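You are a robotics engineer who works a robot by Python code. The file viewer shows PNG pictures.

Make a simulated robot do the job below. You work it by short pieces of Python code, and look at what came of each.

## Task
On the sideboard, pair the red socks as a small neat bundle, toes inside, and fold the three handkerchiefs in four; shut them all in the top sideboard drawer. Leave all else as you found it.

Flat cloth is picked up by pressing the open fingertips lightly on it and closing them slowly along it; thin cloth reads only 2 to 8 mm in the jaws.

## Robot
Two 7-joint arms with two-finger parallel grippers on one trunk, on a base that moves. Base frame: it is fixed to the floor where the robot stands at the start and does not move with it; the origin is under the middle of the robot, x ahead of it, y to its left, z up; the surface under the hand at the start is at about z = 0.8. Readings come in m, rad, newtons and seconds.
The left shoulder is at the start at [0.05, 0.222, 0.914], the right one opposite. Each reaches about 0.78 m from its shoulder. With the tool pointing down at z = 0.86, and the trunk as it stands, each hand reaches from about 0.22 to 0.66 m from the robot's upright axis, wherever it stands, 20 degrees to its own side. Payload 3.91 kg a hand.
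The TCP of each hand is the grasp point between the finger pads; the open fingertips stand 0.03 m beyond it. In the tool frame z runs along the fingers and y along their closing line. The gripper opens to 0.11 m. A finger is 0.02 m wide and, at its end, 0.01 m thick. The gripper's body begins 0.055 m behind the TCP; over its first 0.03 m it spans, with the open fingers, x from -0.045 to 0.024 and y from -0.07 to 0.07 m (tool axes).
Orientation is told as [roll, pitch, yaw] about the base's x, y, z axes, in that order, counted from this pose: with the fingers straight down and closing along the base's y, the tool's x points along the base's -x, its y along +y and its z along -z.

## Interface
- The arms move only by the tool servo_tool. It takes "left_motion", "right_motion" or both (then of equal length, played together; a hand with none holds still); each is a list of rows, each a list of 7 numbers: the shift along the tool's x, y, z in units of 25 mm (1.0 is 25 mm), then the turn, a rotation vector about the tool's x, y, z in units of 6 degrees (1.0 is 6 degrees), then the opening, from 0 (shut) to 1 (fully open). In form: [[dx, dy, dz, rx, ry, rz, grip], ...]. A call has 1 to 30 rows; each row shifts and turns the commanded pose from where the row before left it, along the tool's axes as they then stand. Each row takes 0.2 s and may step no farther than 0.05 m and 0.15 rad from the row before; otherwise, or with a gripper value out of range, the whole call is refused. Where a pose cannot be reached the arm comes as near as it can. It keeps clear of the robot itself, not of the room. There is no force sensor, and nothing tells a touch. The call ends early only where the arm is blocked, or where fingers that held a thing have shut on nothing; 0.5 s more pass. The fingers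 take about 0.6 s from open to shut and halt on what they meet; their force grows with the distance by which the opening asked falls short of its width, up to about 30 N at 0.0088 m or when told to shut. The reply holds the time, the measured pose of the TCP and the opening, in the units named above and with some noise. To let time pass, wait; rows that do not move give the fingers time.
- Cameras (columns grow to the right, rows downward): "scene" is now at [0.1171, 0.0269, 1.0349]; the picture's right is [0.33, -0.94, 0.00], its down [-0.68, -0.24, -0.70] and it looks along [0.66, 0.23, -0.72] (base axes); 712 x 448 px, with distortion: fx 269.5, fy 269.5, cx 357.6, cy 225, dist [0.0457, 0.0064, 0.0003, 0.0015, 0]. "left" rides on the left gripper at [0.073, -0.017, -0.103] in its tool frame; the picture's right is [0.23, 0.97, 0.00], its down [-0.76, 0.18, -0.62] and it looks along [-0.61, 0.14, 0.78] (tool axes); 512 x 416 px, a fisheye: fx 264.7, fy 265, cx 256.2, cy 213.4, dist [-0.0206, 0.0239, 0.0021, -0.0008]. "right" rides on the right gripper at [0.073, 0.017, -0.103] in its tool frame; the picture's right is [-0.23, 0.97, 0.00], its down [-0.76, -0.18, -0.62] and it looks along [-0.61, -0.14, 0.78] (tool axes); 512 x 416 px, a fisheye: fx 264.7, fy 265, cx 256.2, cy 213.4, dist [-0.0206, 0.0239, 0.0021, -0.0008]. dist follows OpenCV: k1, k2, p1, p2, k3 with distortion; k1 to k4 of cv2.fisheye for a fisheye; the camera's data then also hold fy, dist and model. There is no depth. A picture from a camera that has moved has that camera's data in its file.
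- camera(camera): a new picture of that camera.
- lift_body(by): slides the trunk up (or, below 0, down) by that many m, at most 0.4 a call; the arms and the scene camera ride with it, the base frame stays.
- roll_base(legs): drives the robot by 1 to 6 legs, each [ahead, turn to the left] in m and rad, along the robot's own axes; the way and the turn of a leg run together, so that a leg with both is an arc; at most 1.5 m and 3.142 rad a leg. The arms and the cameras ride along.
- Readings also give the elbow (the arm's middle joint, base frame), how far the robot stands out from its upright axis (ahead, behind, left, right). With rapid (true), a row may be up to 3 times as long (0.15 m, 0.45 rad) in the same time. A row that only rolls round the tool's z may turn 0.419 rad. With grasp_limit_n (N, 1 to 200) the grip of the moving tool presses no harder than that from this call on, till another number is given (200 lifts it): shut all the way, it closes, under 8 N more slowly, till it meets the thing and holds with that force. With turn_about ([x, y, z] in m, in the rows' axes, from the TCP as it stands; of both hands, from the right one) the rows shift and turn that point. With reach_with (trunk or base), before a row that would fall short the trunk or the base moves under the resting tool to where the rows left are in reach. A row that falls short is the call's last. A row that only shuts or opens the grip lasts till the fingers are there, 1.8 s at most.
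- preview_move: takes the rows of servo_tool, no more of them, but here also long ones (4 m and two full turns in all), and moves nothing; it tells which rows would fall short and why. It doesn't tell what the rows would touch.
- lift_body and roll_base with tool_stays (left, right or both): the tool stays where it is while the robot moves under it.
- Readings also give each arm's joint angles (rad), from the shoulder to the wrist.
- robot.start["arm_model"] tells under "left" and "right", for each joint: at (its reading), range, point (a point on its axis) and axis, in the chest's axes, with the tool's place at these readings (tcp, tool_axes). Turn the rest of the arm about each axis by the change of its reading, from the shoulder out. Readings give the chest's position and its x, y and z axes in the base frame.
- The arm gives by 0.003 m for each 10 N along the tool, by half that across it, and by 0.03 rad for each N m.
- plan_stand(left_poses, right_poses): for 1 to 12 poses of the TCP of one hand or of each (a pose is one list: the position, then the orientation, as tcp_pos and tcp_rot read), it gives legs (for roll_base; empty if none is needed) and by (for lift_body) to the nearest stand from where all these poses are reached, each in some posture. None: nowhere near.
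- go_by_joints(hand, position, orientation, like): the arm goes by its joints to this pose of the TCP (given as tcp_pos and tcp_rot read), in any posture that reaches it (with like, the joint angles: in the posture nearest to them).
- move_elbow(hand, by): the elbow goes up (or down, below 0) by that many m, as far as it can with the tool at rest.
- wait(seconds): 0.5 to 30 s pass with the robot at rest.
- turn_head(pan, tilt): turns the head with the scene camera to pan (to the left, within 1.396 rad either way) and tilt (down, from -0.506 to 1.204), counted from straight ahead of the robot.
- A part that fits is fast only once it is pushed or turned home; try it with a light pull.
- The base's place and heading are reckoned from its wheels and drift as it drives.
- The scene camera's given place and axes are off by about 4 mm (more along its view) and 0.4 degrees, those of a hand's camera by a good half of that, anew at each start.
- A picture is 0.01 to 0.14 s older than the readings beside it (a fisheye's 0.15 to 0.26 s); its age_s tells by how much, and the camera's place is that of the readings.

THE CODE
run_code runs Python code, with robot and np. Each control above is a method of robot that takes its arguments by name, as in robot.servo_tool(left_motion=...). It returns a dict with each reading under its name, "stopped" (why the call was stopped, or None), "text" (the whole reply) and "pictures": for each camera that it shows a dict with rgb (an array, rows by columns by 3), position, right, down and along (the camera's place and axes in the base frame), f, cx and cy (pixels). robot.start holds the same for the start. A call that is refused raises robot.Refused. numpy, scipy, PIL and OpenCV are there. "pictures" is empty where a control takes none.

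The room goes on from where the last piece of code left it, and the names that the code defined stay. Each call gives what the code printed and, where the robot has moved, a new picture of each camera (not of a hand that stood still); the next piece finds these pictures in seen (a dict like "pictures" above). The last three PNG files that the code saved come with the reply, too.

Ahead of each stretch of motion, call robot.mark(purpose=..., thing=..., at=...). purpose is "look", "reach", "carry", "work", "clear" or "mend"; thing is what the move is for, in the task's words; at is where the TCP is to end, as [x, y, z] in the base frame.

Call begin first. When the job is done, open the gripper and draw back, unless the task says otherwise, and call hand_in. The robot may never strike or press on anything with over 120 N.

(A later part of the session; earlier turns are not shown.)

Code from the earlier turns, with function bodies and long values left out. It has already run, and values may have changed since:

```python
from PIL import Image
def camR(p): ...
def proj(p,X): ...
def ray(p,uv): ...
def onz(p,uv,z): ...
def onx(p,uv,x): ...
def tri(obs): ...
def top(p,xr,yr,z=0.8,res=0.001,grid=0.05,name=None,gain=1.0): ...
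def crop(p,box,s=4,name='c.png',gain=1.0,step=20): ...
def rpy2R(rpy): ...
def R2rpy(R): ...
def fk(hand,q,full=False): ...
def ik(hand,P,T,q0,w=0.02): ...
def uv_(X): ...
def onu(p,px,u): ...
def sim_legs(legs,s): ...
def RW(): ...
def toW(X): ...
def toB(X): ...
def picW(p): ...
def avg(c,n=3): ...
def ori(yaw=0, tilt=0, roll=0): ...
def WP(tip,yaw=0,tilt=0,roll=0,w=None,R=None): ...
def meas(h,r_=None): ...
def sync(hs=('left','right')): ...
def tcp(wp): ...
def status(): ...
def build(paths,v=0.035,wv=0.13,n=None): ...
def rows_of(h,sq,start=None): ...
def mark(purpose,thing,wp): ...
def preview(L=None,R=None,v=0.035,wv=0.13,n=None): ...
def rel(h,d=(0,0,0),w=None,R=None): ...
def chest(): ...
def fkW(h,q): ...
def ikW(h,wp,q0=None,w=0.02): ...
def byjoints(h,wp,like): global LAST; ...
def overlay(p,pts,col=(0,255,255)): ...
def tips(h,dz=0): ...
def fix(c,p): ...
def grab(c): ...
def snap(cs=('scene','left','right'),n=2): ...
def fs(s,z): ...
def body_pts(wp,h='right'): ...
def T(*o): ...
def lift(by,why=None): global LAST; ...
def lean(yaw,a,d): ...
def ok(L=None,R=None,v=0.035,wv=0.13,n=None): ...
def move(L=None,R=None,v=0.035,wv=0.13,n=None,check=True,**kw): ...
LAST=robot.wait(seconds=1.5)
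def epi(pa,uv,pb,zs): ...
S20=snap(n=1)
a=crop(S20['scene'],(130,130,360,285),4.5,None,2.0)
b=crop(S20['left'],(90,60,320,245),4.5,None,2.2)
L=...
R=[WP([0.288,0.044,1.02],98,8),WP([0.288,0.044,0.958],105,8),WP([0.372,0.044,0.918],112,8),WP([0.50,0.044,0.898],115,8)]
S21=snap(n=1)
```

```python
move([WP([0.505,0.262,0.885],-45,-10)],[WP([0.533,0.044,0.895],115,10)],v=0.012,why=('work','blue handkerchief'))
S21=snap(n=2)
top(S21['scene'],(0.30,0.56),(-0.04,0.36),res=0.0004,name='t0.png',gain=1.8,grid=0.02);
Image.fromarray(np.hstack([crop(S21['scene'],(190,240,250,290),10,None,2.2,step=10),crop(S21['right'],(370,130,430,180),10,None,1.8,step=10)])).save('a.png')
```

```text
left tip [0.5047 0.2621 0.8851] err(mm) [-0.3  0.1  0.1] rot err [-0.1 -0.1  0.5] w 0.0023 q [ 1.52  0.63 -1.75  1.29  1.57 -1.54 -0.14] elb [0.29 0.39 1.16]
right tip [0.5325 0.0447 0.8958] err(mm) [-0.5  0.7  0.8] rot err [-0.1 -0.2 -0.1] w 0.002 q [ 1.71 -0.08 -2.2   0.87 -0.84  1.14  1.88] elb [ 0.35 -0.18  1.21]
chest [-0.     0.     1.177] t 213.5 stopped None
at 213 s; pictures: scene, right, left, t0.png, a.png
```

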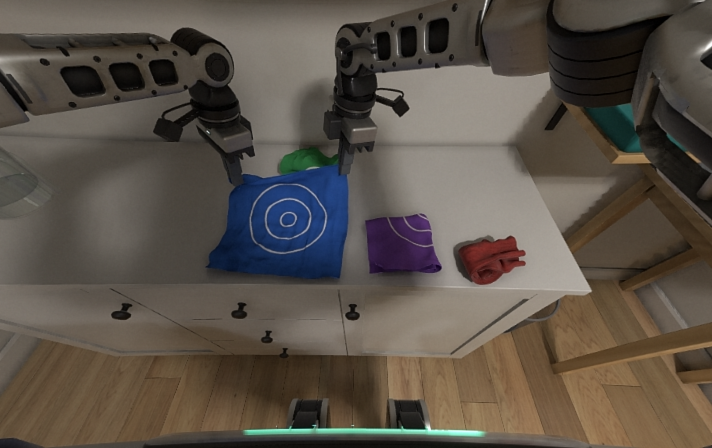

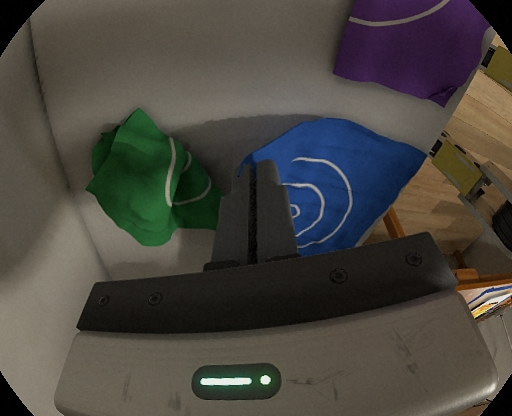

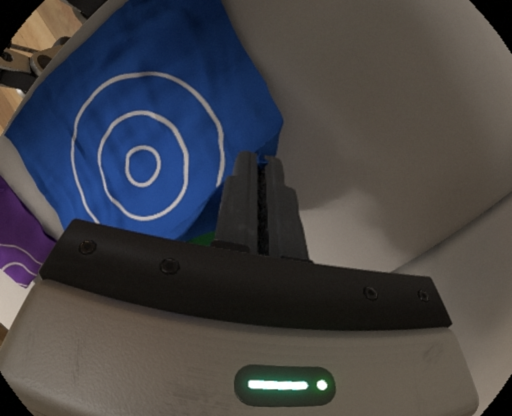

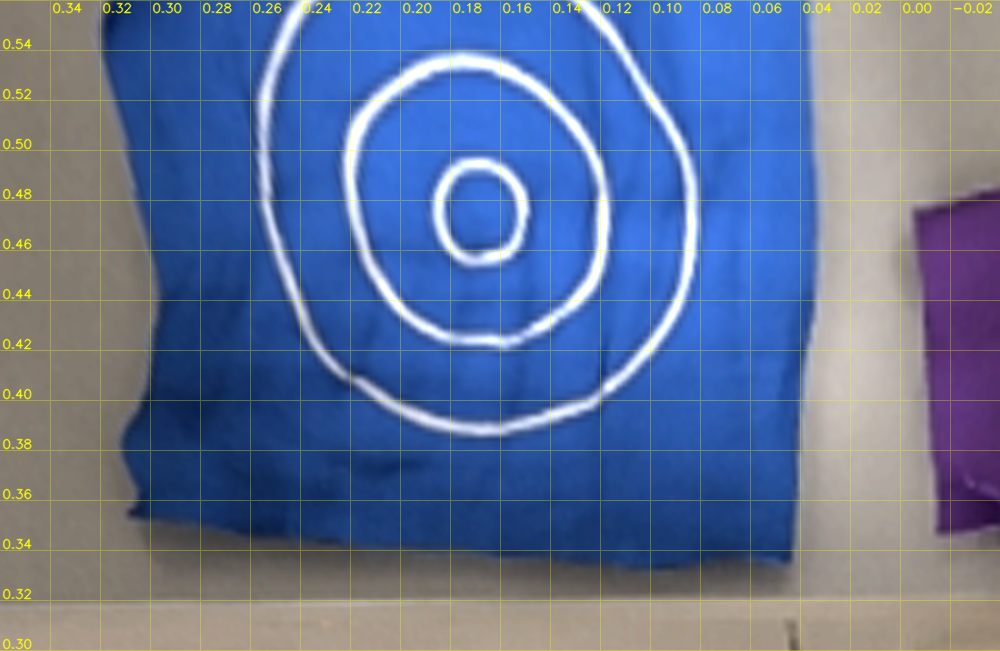

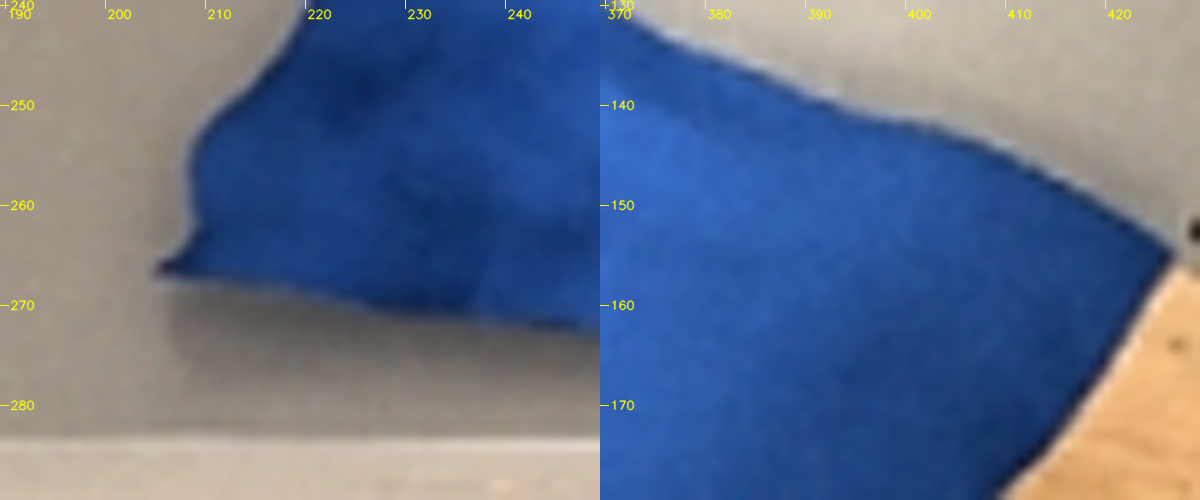

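```python
T((S21['scene'],(341,277.5)),(S21['right'],(427,155)))
L=[WP([0.47,0.268,0.882],-46,-14),WP([0.42,0.276,0.86],-47,-20),WP([0.368,0.281,0.822],-48,-25)]
for ln,yy in ((25,112),(20,115),(15,115),(10,115)):
    R=[WP([0.475,0.047,0.893],R=lean(115,12,80)),WP([0.415,0.050,0.868],R=lean(115,ln*0.75,35)),WP([0.361,0.053,0.824],R=lean(yy,ln,10))]
    if ok(L,R,v=0.015): break
print(ln)
move(L,R,v=0.015,why=('work','blue handkerchief'))
S22=snap(n=1)
top(S22['scene'],(0.30,0.54),(-0.04,0.36),res=0.0004,name='t0.png',gain=1.8,grid=0.02);
```

```text
[0.3332 0.0428 0.8077] [0.0035 0.0035]
25
left tip [0.3679 0.2793 0.8219] err(mm) [-0.1 -1.7 -0.1] rot err [-0.3 -0.3  0.2] w 0.0023 q [ 1.45  0.76 -1.92  1.72  1.48 -1.58  0.14] elb [0.27 0.42 1.14]
right tip [0.361  0.0538 0.8248] err(mm) [-0.   0.8  0.8] rot err [ 0.1 -0.   0.1] w 0.002 q [ 0.95  0.18 -1.55  1.92 -2.62  1.66  2.87] elb [ 0.3  -0.25  1.  ]
chest [0.    0.    1.174] t 218.3 stopped None
at 218 s; pictures: scene, right, left, t0.png
```

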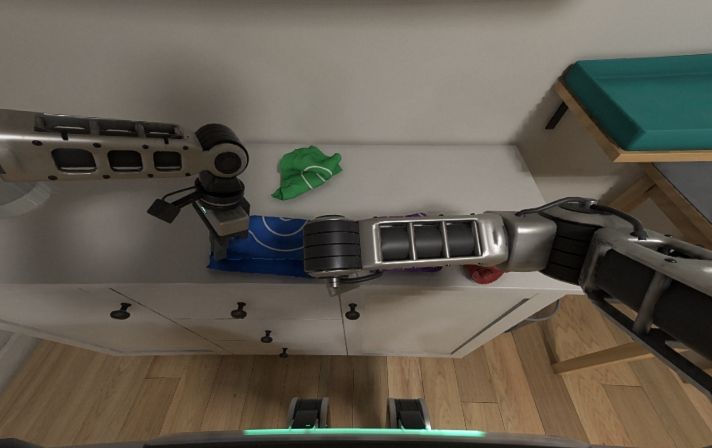

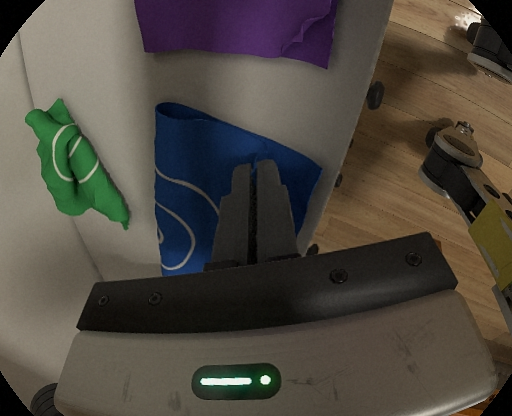

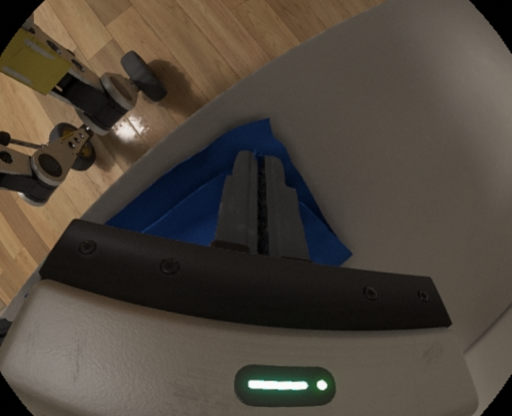

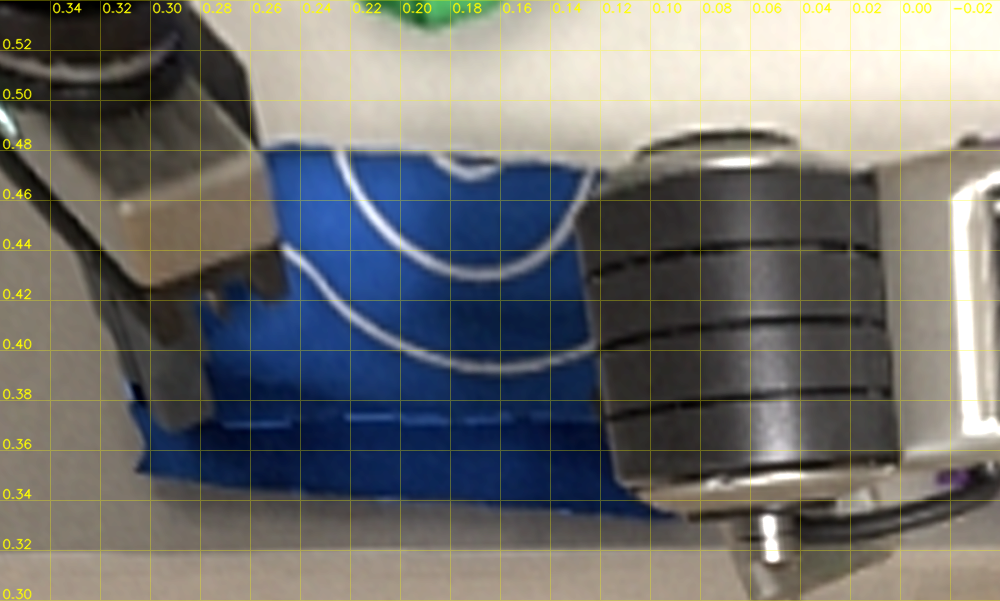

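```python
move([rel('left',(-0.009,-0.002,-0.009))],[rel('right',(-0.011,0.002,-0.009))],v=0.007,why=('work','blue handkerchief'),quiet=True)
L=[rel('left',(0,0,0.001),w=0.028),rel('left',(0,0,0.002),w=0.032),WP([0.362,0.283,0.865],-40,-15,w=0.04)]
R=[rel('right',(-0.004,0,0.006),w=0.028),rel('right',(-0.006,0,0.008),w=0.032),WP([0.342,0.045,0.865],R=lean(112,20,20),w=0.04)]
move(L,R,n=[3,1,3],why=('clear','blue handkerchief'))
S23=snap(n=2)
a=top(S23['left'],(0.30,0.52),(0.16,0.34),res=0.0003,gain=2.4,grid=0.02); b=top(S23['right'],(0.30,0.52),(-0.02,0.16),res=0.0003,gain=2.0,grid=0.02)
Image.fromarray(np.hstack([a,b])).save('t0.png')
```

```text
left tip [0.3618 0.2817 0.8645] err(mm) [-0.2 -1.3 -0.5] rot err [ 0.  -0.3  0.2] w 0.0407 q [ 1.53  0.95 -1.86  1.9   1.5  -1.53  0.25] elb [0.23 0.46 1.16]
right tip [0.3415 0.0445 0.8655] err(mm) [-0.5 -0.5  0.5] rot err [ 0.2 -0.1  0.3] w 0.0401 q [ 0.97  0.22 -1.43  2.05 -2.46  1.74  2.85] elb [ 0.3  -0.26  1.01]
chest [-0.    -0.     1.176] t 221.4 stopped None
at 221 s; pictures: scene, right, left, t0.png
```

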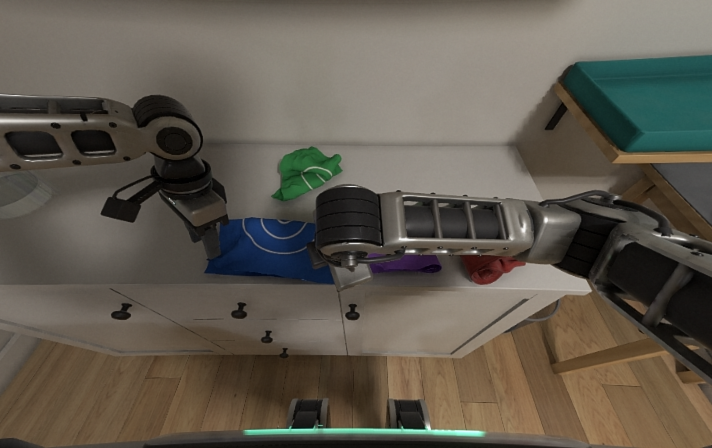

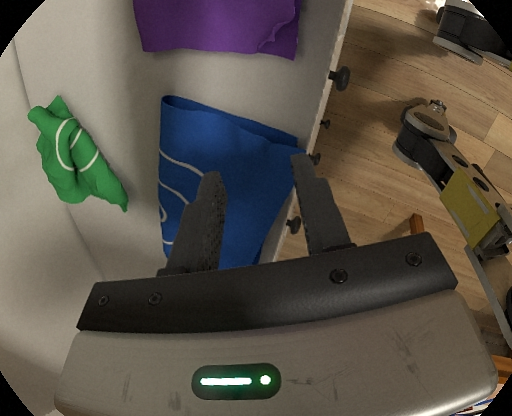

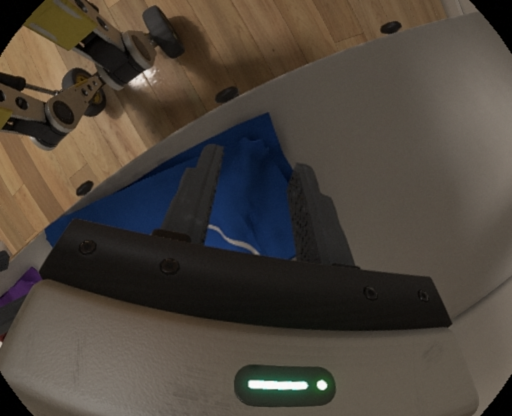

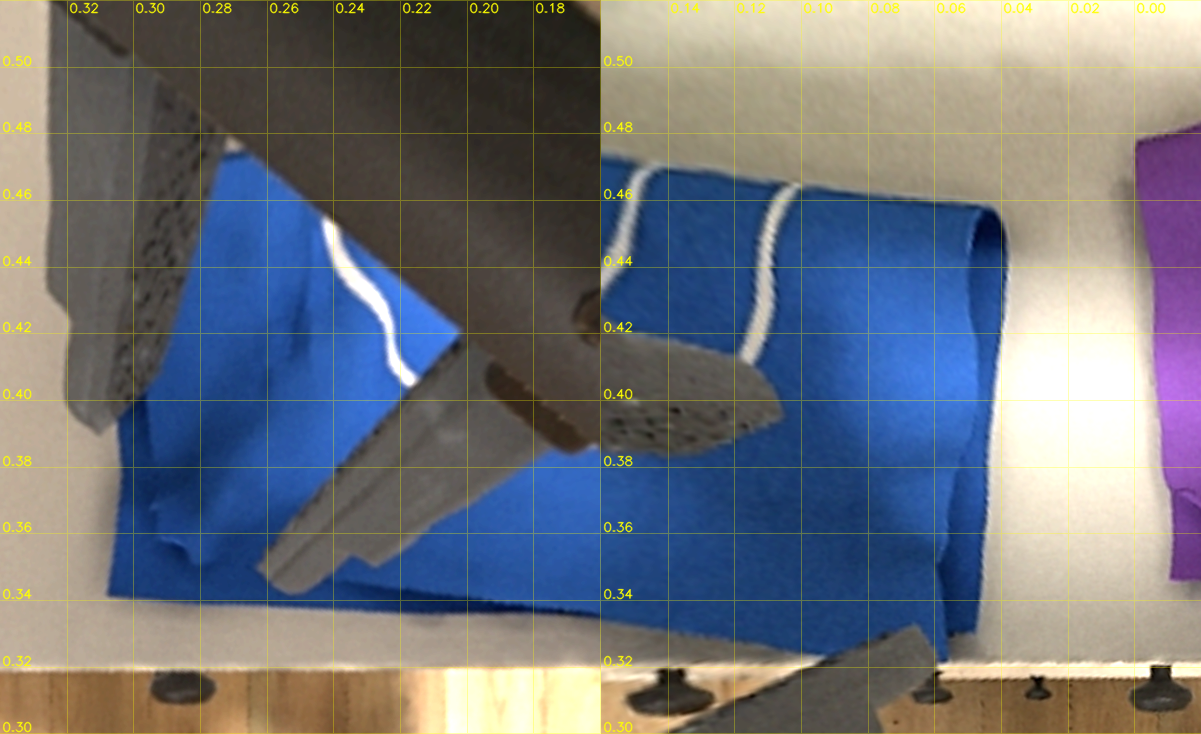

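```python
def jpath(h,q1,N=11):
    q0=np.array(LAST[h+'_joint angles'])
    for f_ in np.linspace(0,1,N):
        P,T_,pts=fkW(h,q0*(1-f_)+q1*f_)
        ex=np.array([P+T_@v for v in ([0,0.04,0.03],[0,-0.04,0.03],[-0.045,0.07,-0.055],[-0.045,-0.07,-0.055],[0.10,0.017,-0.11],[0.024,0.07,-0.055],[0.024,-0.07,-0.055])])
        print(round(f_,2),'tcp',P.round(3),'min',ex.min(0).round(3),'max',ex.max(0).round(3),'elb',pts[3].round(2))
tg=WP([0.41,-0.12,0.94],75,25)
q1,ep,er=ikW('right',tg,[1.76,0.92,-1.88,2.28,1.32,-1.0,0.3]); print(q1.round(2),ep,er)
jpath('right',q1)
```

```text
[ 1.67  0.98 -1.82  2.07  1.64 -0.97 -0.24] 1.540015011972253e-05 0.00015617385414096055
0.0 tcp [0.332 0.041 0.894] min [ 0.236 -0.071  0.852] max [0.384 0.101 0.992] elb [ 0.3  -0.26  1.01]
0.1 tcp [0.278 0.051 0.887] min [ 0.199 -0.06   0.852] max [0.349 0.114 0.968] elb [ 0.31 -0.28  1.03]
0.2 tcp [0.232 0.06  0.912] min [ 0.178 -0.044  0.882] max [0.333 0.113 0.991] elb [ 0.31 -0.31  1.05]
0.3 tcp [0.213 0.074 0.962] min [ 0.172 -0.027  0.936] max [0.322 0.123 1.045] elb [ 0.31 -0.33  1.07]
0.4 tcp [0.233 0.09  1.019] min [ 0.188 -0.013  0.958] max [0.324 0.138 1.098] elb [ 0.31 -0.35  1.09]
0.5 tcp [0.29  0.096 1.061] min [ 0.229 -0.014  0.976] max [0.377 0.137 1.134] elb [ 0.31 -0.37  1.11]
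0.6 tcp [0.366 0.081 1.076] min [ 0.283 -0.038  0.986] max [0.438 0.111 1.146] elb [ 0.3  -0.39  1.13]
0.7 tcp [0.434 0.04  1.06 ] min [ 0.341 -0.087  0.987] max [0.485 0.078 1.136] elb [ 0.29 -0.41  1.15]
0.8 tcp [ 0.469 -0.019  1.023] min [ 0.38  -0.15   0.989] max [0.519 0.018 1.107] elb [ 0.27 -0.42  1.16]
0.9 tcp [ 0.458 -0.082  0.985] min [ 0.369 -0.211  0.954] max [ 0.507 -0.051  1.07 ] elb [ 0.26 -0.44  1.18]
1.0 tcp [ 0.407 -0.132  0.967] min [ 0.327 -0.26   0.94 ] max [ 0.479 -0.097  1.036] elb [ 0.24 -0.45  1.19]
at 221 s; pictures: none, as the robot has not moved
```

```python
mark('clear','blue handkerchief',tg)
byjoints('right',tg,q1)
move([WP([0.375,0.22,0.868],-15,-4,w=0.045),WP([0.383,0.172,0.84],-3.5,0,w=0.045)],v=0.03,why=('reach','middle of the blue handkerchief'))
S24=snap(n=2)
a=top(S24['left'],(0.30,0.50),(0.01,0.33),res=0.0003,gain=2.2,grid=0.02); b=top(S24['scene'],(0.30,0.50),(0.01,0.33),res=0.0003,gain=2.0,grid=0.02)
Image.fromarray(np.vstack([a,b])).save('t0.png')
```

```text
None
left tip [0.383  0.171  0.8394] err(mm) [ 0.  -1.  -0.6] rot err [-0.1 -0.2  0.5] w 0.0436 q [ 1.44  0.77 -1.81  1.96  1.35 -1.3   1.15] elb [0.26 0.42 1.14]
right tip [ 0.4101 -0.1196  0.94  ] err(mm) [0.1 0.4 0. ] rot err [ 0.   0.1 -0.1] w 0.0401 q [ 1.6   0.99 -1.74  2.07  1.62 -1.02 -0.24] elb [ 0.24 -0.46  1.18]
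chest [-0.     0.     1.175] t 228.7 stopped None
at 229 s; pictures: scene, right, left, t0.png
```

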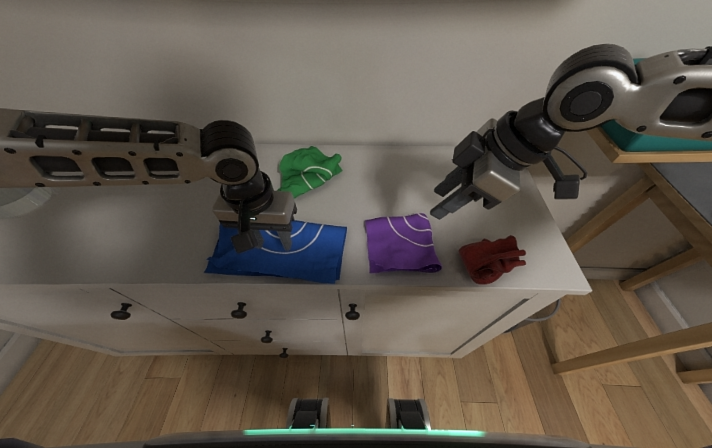

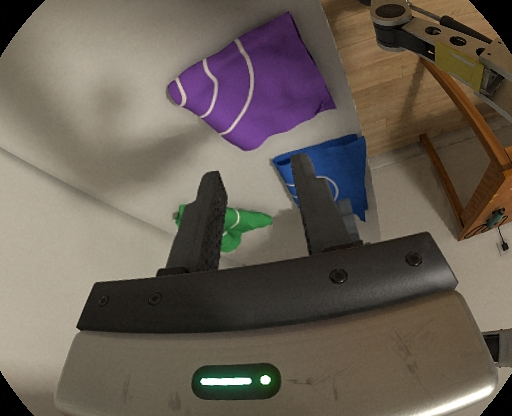

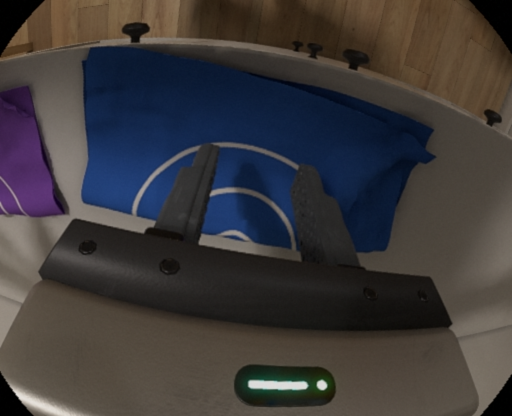

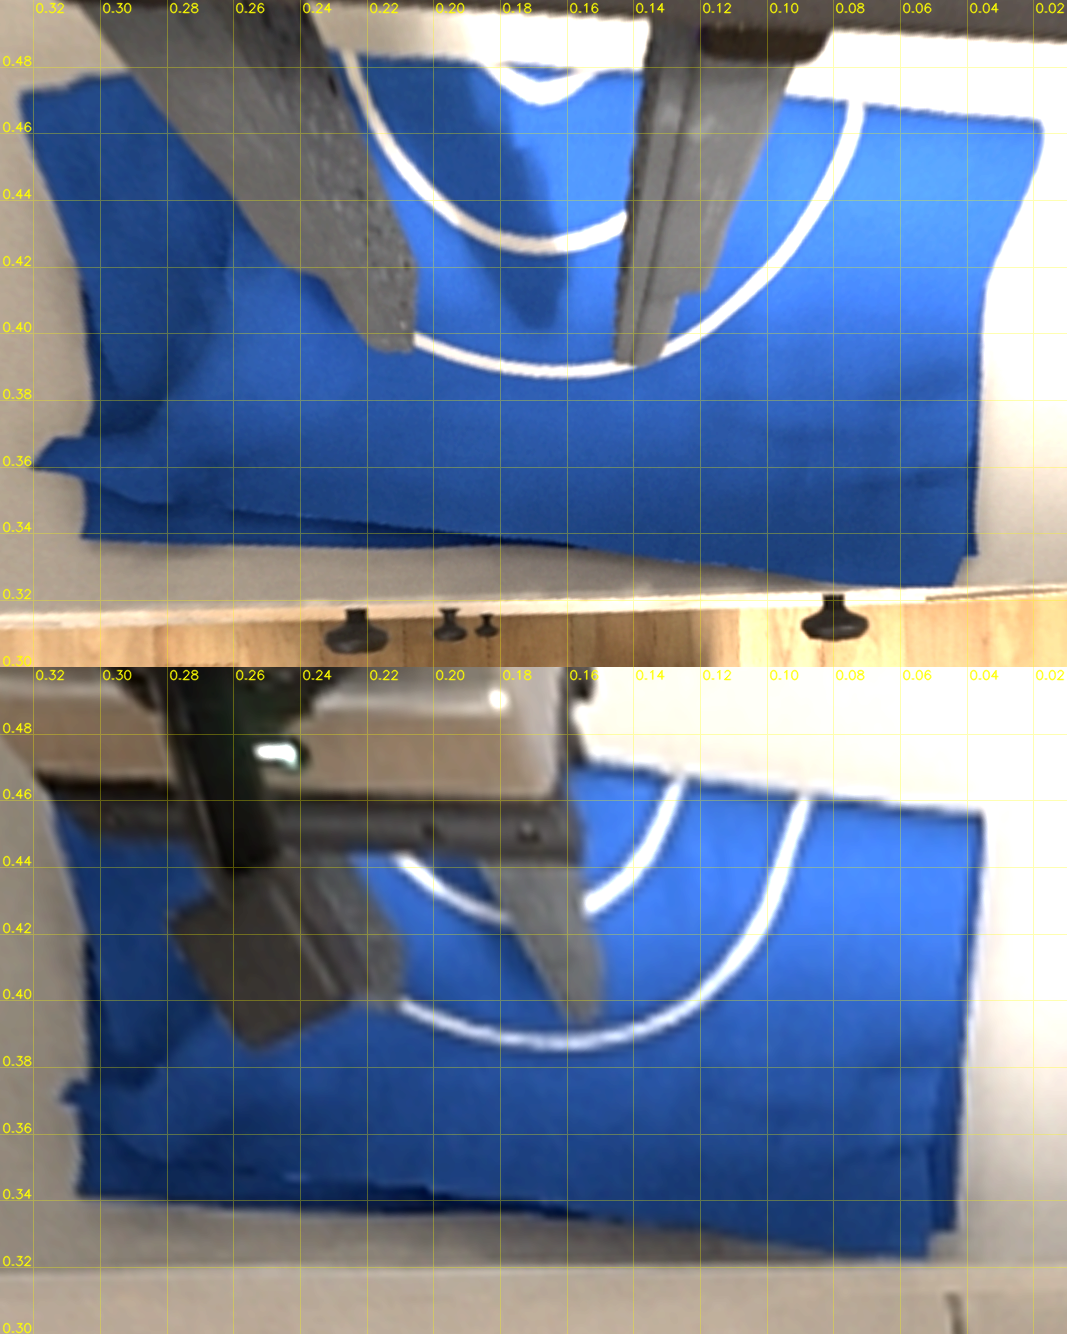

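```python
move(L=[WP([0.383,0.1725,0.808],-3.5,0),WP([0.383,0.1725,0.8003],-3.5,0)],v=[0.015,0.005],why=('reach','middle of the blue handkerchief'),quiet=True)
move(L=[rel('left',(0,0,0.0004),w=0.0),None],n=[6,1],check=False)
assert LAST['left_width']>0.0033
move(L=[WP([0.386,0.20,0.87],-2,0),WP([0.40,0.27,0.935],0,0)],v=0.018,why=('work','blue handkerchief'))
S25=snap(n=1)
Image.fromarray(np.hstack([crop(S25['scene'],(160,170,290,290),5,None,2.2),crop(S25['left'],(170,40,370,240),3,None,2.2)])).save('a.png')
```

```text
left tip [0.3843 0.1713 0.8021] err(mm) [ 1.3 -1.2  1.4] rot err [-0.1 -0.1  0.2] w 0.0079 q [ 1.36  0.74 -1.83  1.89  1.28 -1.24  1.14] elb [0.27 0.42 1.12]
right tip [ 0.41   -0.12    0.9398] err(mm) [-0.  -0.  -0.2] rot err [ 0.   0.1 -0.1] w 0.0401 q [ 1.6   0.99 -1.74  2.07  1.62 -1.02 -0.24] elb [ 0.24 -0.46  1.18]
chest [-0.    -0.     1.175] t 232.8 stopped None
left tip [0.3999 0.2696 0.9348] err(mm) [-0.1 -0.4 -0.2] rot err [-0.1 -0.   0.2] w 0.0076 q [ 1.61  1.06 -1.69  1.96  1.56 -1.48  0.88] elb [0.2  0.48 1.18]
right tip [ 0.4103 -0.1199  0.9397] err(mm) [ 0.3  0.1 -0.3] rot err [ 0.   0.1 -0.2] w 0.0401 q [ 1.6   0.99 -1.74  2.07  1.62 -1.01 -0.24] elb [ 0.24 -0.46  1.18]
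chest [ 0.    -0.     1.176] t 235.6 stopped None
at 236 s; pictures: scene, left, a.png
```

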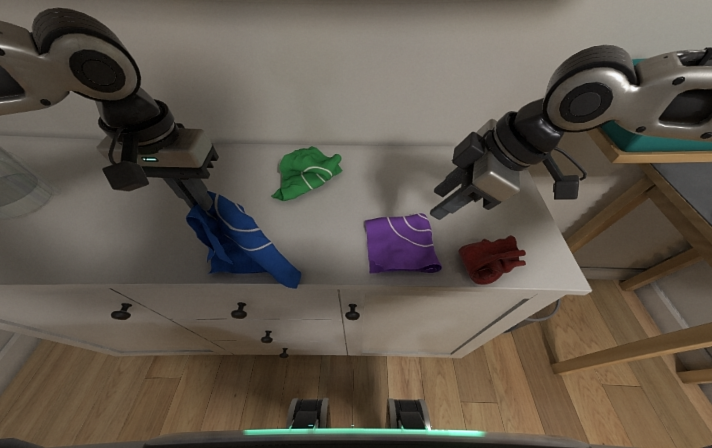

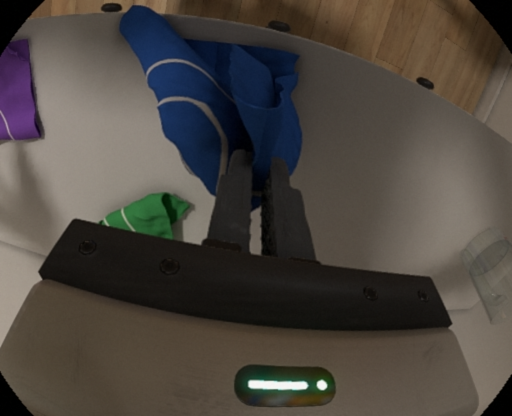

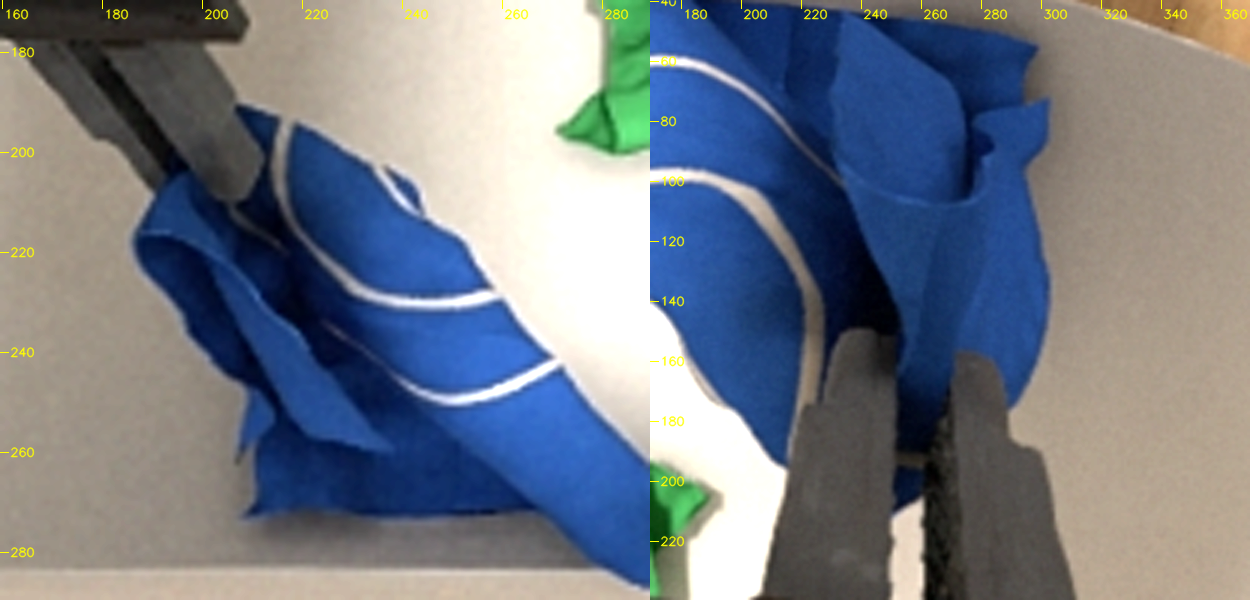

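```python
S25=snap(n=3)
a=crop(S25['scene'],(175,180,315,295),6,None,2.3); b=crop(S25['left'],(110,0,320,172),4,None,2.4)
Image.fromarray(np.vstack([a,b])).save('a.png')
crop(S25['right'],(270,130,430,270),6,'b.png',2.0);
```

```text
at 237 s; pictures: a.png, b.png
```

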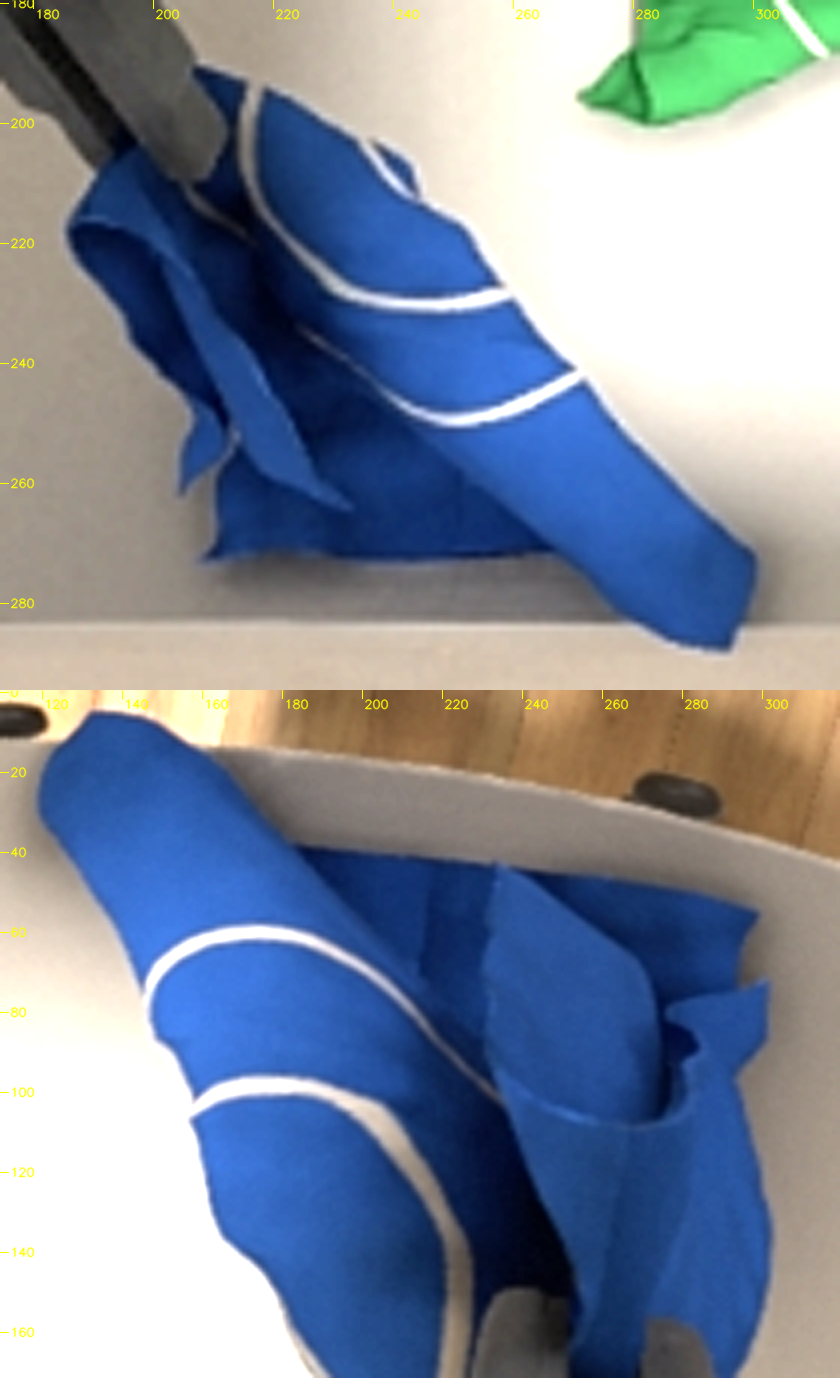

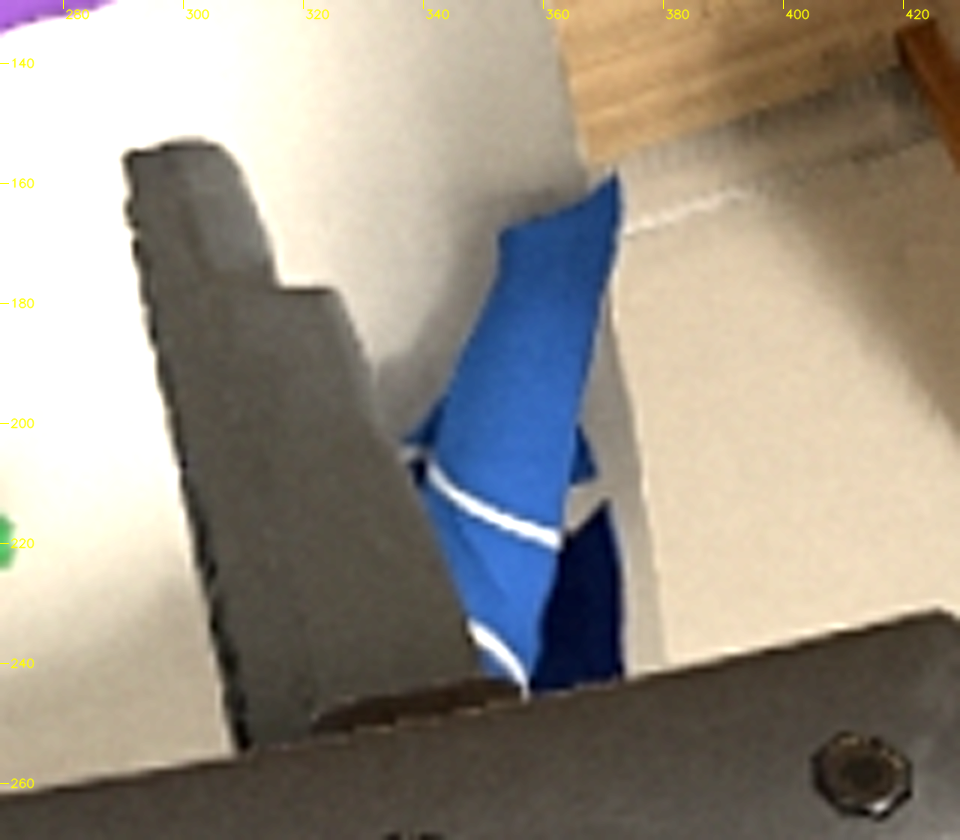

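```python
T((S25['scene'],(233,264.5)),(S25['left'],(233,42.5)),(S25['right'],(370.5,213)))
T((S25['scene'],(204,262)),(S25['left'],(301,72)))
L=[WP([0.41,0.20,1.02],80,0)]
R=[WP([0.405,0.0,0.935],85,48,w=0.03)]
move(L,R,v=0.02,wv=0.1,why=('mend','blue handkerchief'))
LAST=robot.wait(seconds=1.0)
S26=snap(n=1)
Image.fromarray(np.hstack([crop(S26['scene'],(190,130,330,270),5,None,2.2),crop(S26['right'],(190,90,365,265),4,None,2.0)])).save('a.png')
```

```text
[0.3392 0.2355 0.8397] [0.0004 0.001  0.001 ]
[0.3512 0.2992 0.8238] [0.0004 0.0004]
left tip [0.4097 0.1996 1.0197] err(mm) [-0.3 -0.4 -0.3] rot err [-0.  -0.1  0.6] w 0.0023 q [ 1.78  0.85 -1.62  1.91  1.74 -1.62  2.45] elb [0.25 0.44 1.22]
right tip [4.056e-01 4.000e-04 9.350e-01] err(mm) [ 0.6  0.4 -0. ] rot err [-0.1  0.  -0.1] w 0.0311 q [ 1.37  0.82 -1.65  1.98  1.7  -0.63 -0.48] elb [ 0.27 -0.42  1.13]
chest [0.    0.    1.177] t 240.2 stopped None
at 242 s; pictures: scene, right, left, a.png
```

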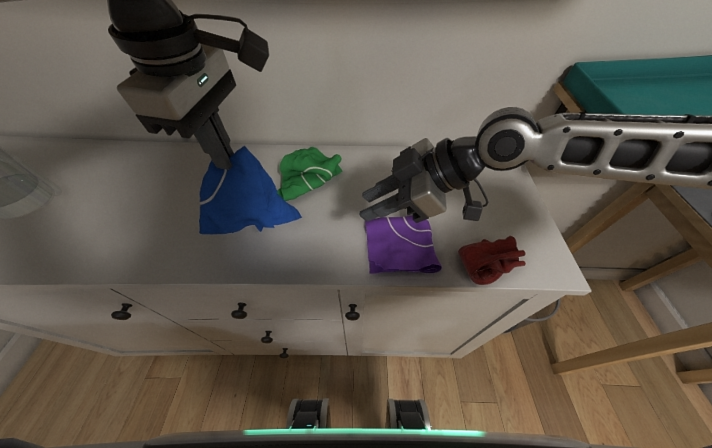

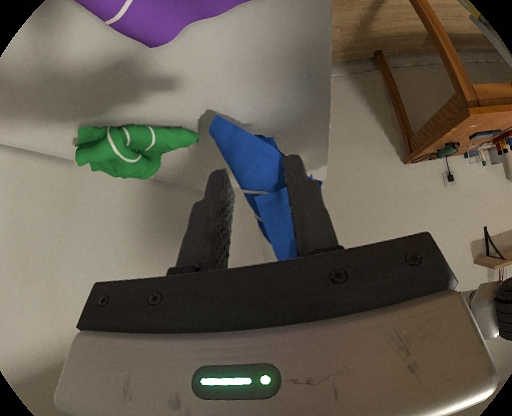

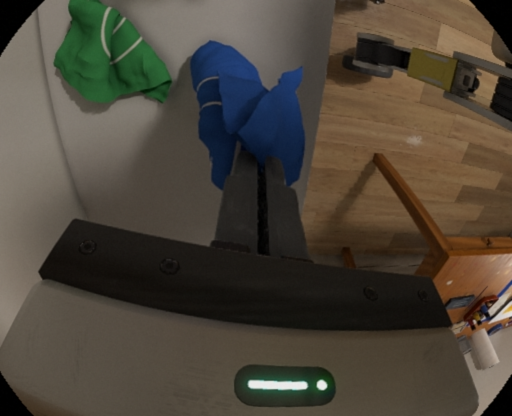

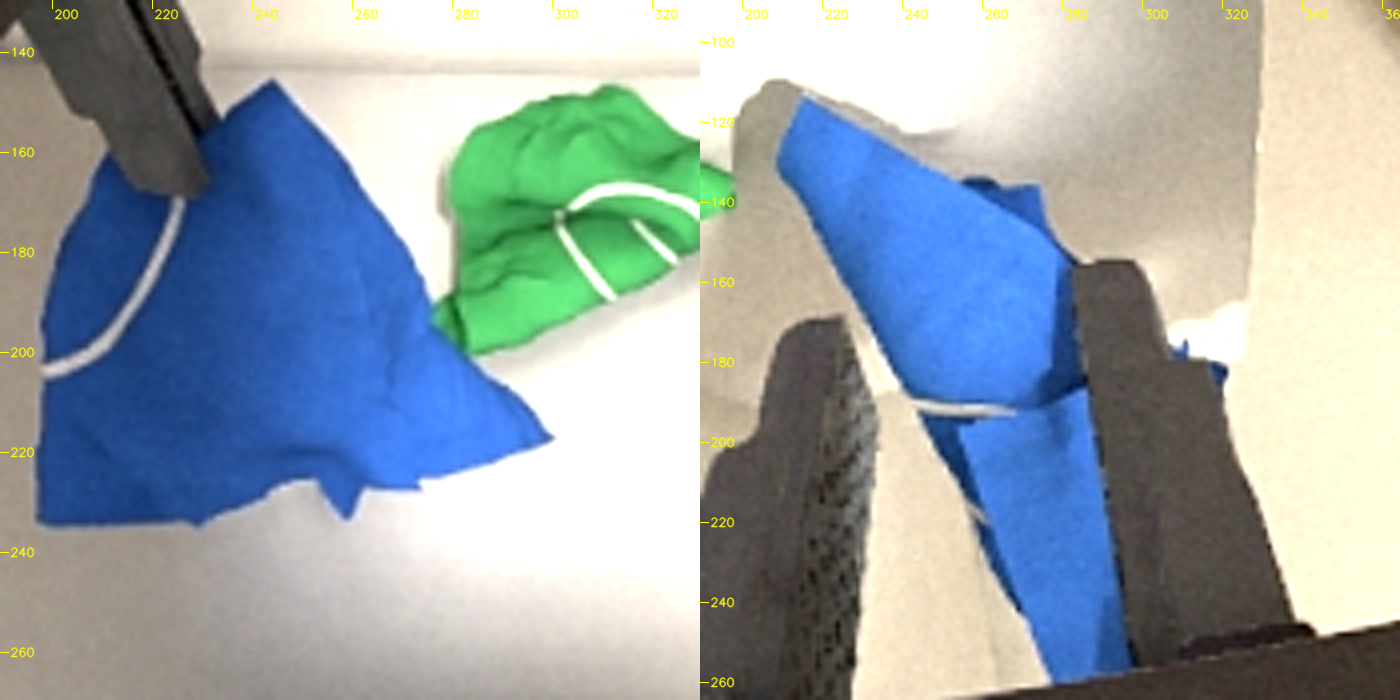

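```python
S26=snap(n=2)
crop(S26['left'],(180,30,320,170),6,'a.png',2.2)
k=T((S26['scene'],(300,217)),(S26['right'],(255,194)))
print(proj(S26['left'],k))
epi(S26['scene'],(274,225),S26['right'],[0.89,0.90,0.91,0.92,0.93])
epi(S26['scene'],(274,225),S26['left'],[0.89,0.90,0.91,0.92,0.93])
epi(S26['scene'],(244,145),S26['left'],[1.0,1.01,1.02,1.03])
```

```text
[0.416  0.1089 0.9184] [0.0195 0.0195]
[[256.49258016  16.18451963]]
[[3.940e-01 1.600e-01 8.900e-01 2.905e+02 1.597e+02]
 [3.870e-01 1.560e-01 9.000e-01 2.977e+02 1.658e+02]
 [3.800e-01 1.520e-01 9.100e-01 3.052e+02 1.722e+02]
 [3.730e-01 1.480e-01 9.200e-01 3.130e+02 1.790e+02]
 [3.660e-01 1.440e-01 9.300e-01 3.210e+02 1.860e+02]]
[[3.940e-01 1.600e-01 8.900e-01 2.759e+02 7.030e+01]
 [3.870e-01 1.560e-01 9.000e-01 2.846e+02 6.830e+01]
 [3.800e-01 1.520e-01 9.100e-01 2.940e+02 6.630e+01]
 [3.730e-01 1.480e-01 9.200e-01 3.041e+02 6.420e+01]
 [3.660e-01 1.440e-01 9.300e-01 3.151e+02 6.210e+01]]
[[4.750e-01 1.970e-01 1.000e+00 1.582e+02 1.463e+02]
 [4.630e-01 1.900e-01 1.010e+00 1.711e+02 1.429e+02]
 [4.500e-01 1.830e-01 1.020e+00 1.867e+02 1.391e+02]
 [4.370e-01 1.760e-01 1.030e+00 2.057e+02 1.347e+02]]
at 244 s; pictures: a.png
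```

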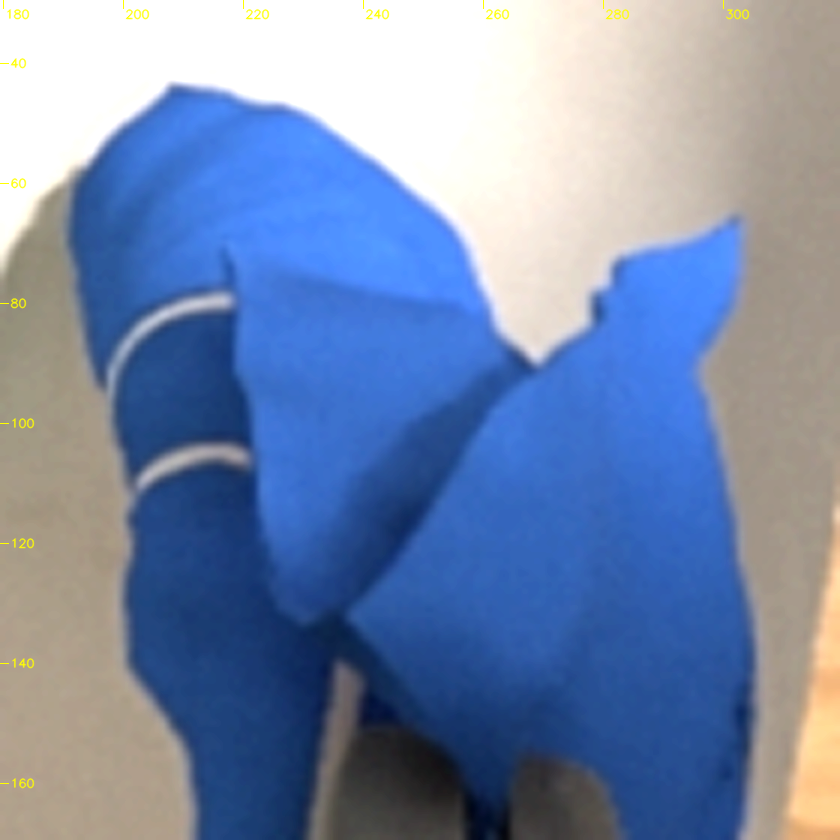

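```python
k=T((S26['left'],(217,71)),(S26['right'],(255,194)))
k_=T((S26['left'],(255,82)),(S26['right'],(286,186)))
T((S26['scene'],(300,217)),(S26['right'],(215,114)),(S26['left'],(208,43)))
T((S26['scene'],(259,233)),(S26['left'],(303,66)))
T((S26['scene'],(274,227)),(S26['left'],(303,66)))
print(meas('left')['tip'])
```

```text
[0.445 0.159 0.922] [0.0016 0.0016]
[0.4099 0.1686 0.9183] [0.0037 0.0037]
[0.4714 0.1373 0.8154] [0.0014 0.0009 0.0015]
[0.3667 0.1616 0.9094] [0.0121 0.0121]
[0.3727 0.1496 0.9142] [0.0004 0.0004]
[0.40982201 0.19960065 1.01960006]
at 244 s; pictures: none, as the robot has not moved
```

```python
move([WP([0.43,0.17,1.02],10,0)],[WP([0.403,0.05,0.945],88,48,w=0.03)],v=0.02,wv=0.1,why=('mend','blue handkerchief'))
LAST=robot.wait(seconds=1.5)
S27=snap(n=1)
Image.fromarray(np.hstack([crop(S27['scene'],(220,150,340,270),5,None,2.2),crop(S27['right'],(190,100,340,250),4,None,2.0),crop(S27['left'],(190,30,310,150),5,None,2.2)[:,:450]])).save('a.png')
```

```text
left tip [0.4301 0.1696 1.0198] err(mm) [ 0.1 -0.4 -0.2] rot err [ 0.  -0.2  0.5] w 0.0023 q [ 1.75  0.72 -1.58  1.81  1.72 -1.64  1.25] elb [0.27 0.41 1.22]
right tip [0.4032 0.0491 0.9451] err(mm) [ 0.2 -0.9  0.1] rot err [-0.1  0.1  0. ] w 0.0311 q [ 1.42  0.66 -1.66  1.92  1.69 -0.64 -0.41] elb [ 0.3  -0.38  1.14]
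chest [0.    0.    1.175] t 247.2 stopped None
at 249 s; pictures: scene, right, left, a.png
```

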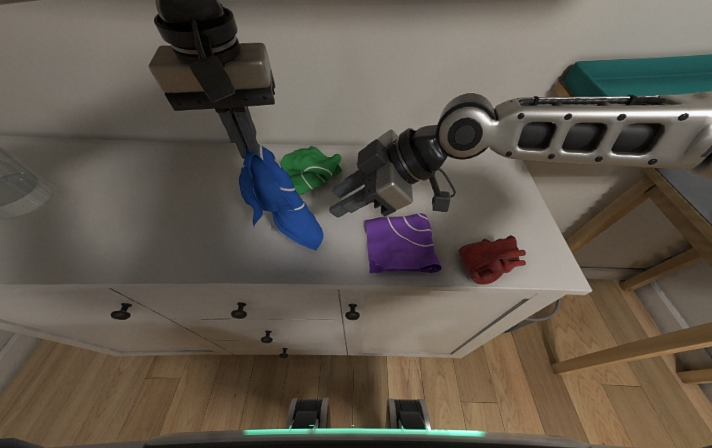

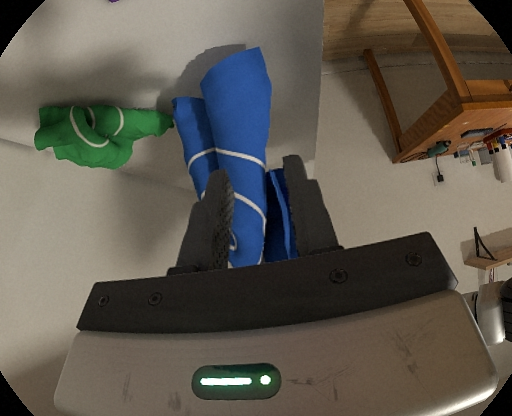

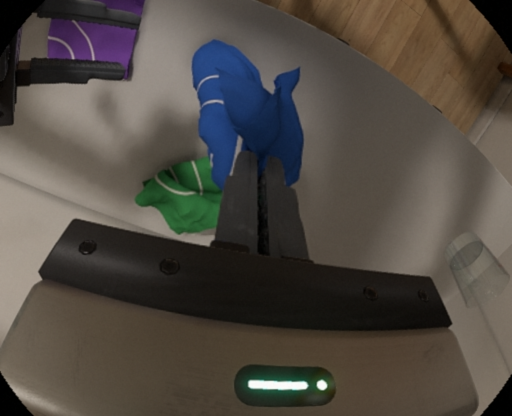

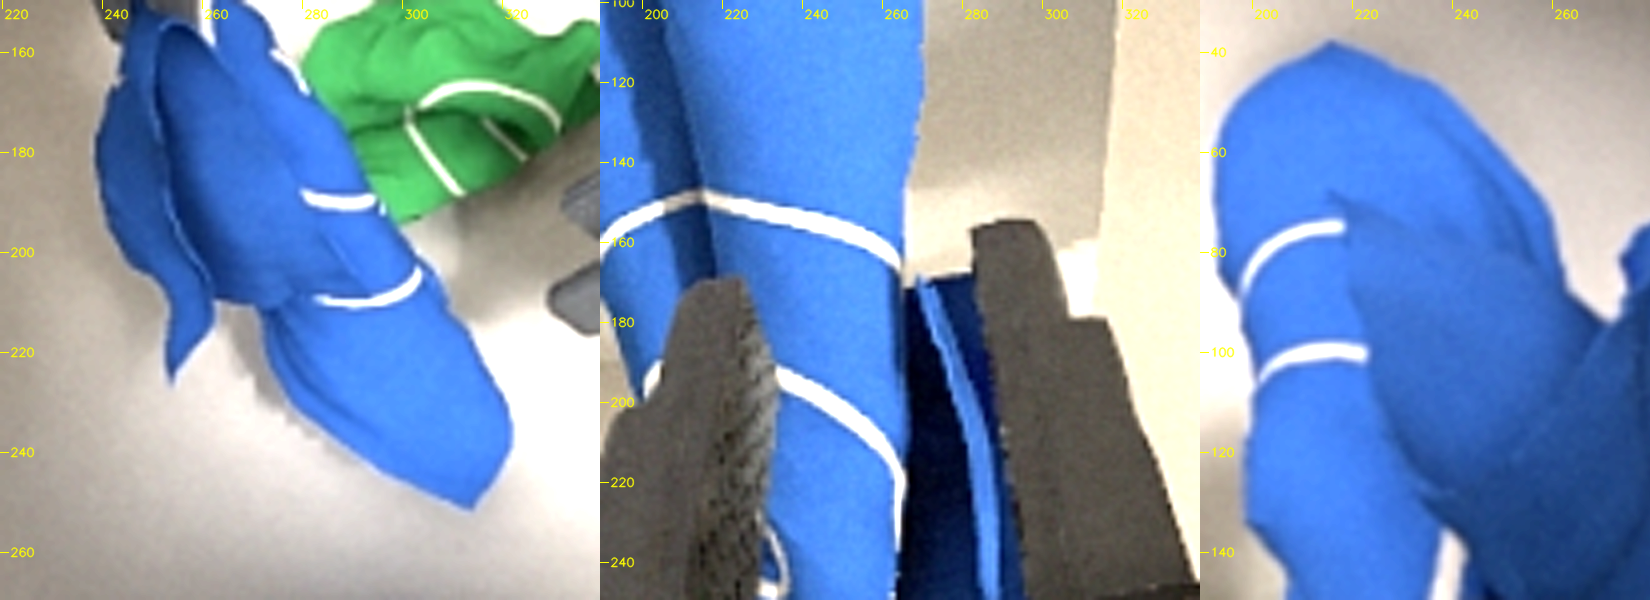

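```python
S27=snap(n=2)
Image.fromarray(np.hstack([crop(S27['scene'],(260,175,320,235),10,None,2.0,step=10),crop(S27['right'],(235,140,310,215),8,None,1.8,step=10)])).save('a.png')
k=T((S27['left'],(215.5,67.5)),(S27['right'],(269,168)))
print(proj(S27['scene'],k))
for uv in [(303,204),(298,209),(290,210.5),(283,209.5)]:
    X=np.array([onz(S27['scene'],[uv],z)[0] for z in np.arange(0.87,0.93,0.01)]); print(uv); print(np.c_[X.round(3),proj(S27['right'],X).round(0)][1:6])
```

```text
[0.4014 0.1201 0.9258] [0.0001 0.0001]
[[292.57597486 209.21179538]]
(303, 204)
[[4.52e-01 1.17e-01 8.80e-01 2.06e+02 1.32e+02]
 [4.43e-01 1.14e-01 8.90e-01 2.15e+02 1.39e+02]
 [4.35e-01 1.11e-01 9.00e-01 2.24e+02 1.46e+02]
 [4.27e-01 1.08e-01 9.10e-01 2.34e+02 1.53e+02]
 [4.18e-01 1.06e-01 9.20e-01 2.45e+02 1.62e+02]]
(298, 209)
[[4.39e-01 1.25e-01 8.80e-01 2.21e+02 1.31e+02]
 [4.31e-01 1.22e-01 8.90e-01 2.30e+02 1.38e+02]
 [4.23e-01 1.19e-01 9.00e-01 2.40e+02 1.45e+02]
 [4.15e-01 1.16e-01 9.10e-01 2.50e+02 1.53e+02]
 [4.07e-01 1.13e-01 9.20e-01 2.60e+02 1.61e+02]]
(290, 210.5)
[[4.35e-01 1.39e-01 8.80e-01 2.30e+02 1.35e+02]
 [4.27e-01 1.36e-01 8.90e-01 2.38e+02 1.41e+02]
 [4.19e-01 1.33e-01 9.00e-01 2.47e+02 1.48e+02]
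 [4.11e-01 1.29e-01 9.10e-01 2.57e+02 1.56e+02]
 [4.03e-01 1.26e-01 9.20e-01 2.67e+02 1.63e+02]]
(283, 209.5)
[[4.37e-01 1.53e-01 8.80e-01 2.32e+02 1.40e+02]
 [4.29e-01 1.50e-01 8.90e-01 2.40e+02 1.46e+02]
 [4.21e-01 1.46e-01 9.00e-01 2.48e+02 1.53e+02]
 [4.13e-01 1.42e-01 9.10e-01 2.57e+02 1.59e+02]
 [4.05e-01 1.38e-01 9.20e-01 2.67e+02 1.67e+02]]
at 250 s; pictures: a.png
```

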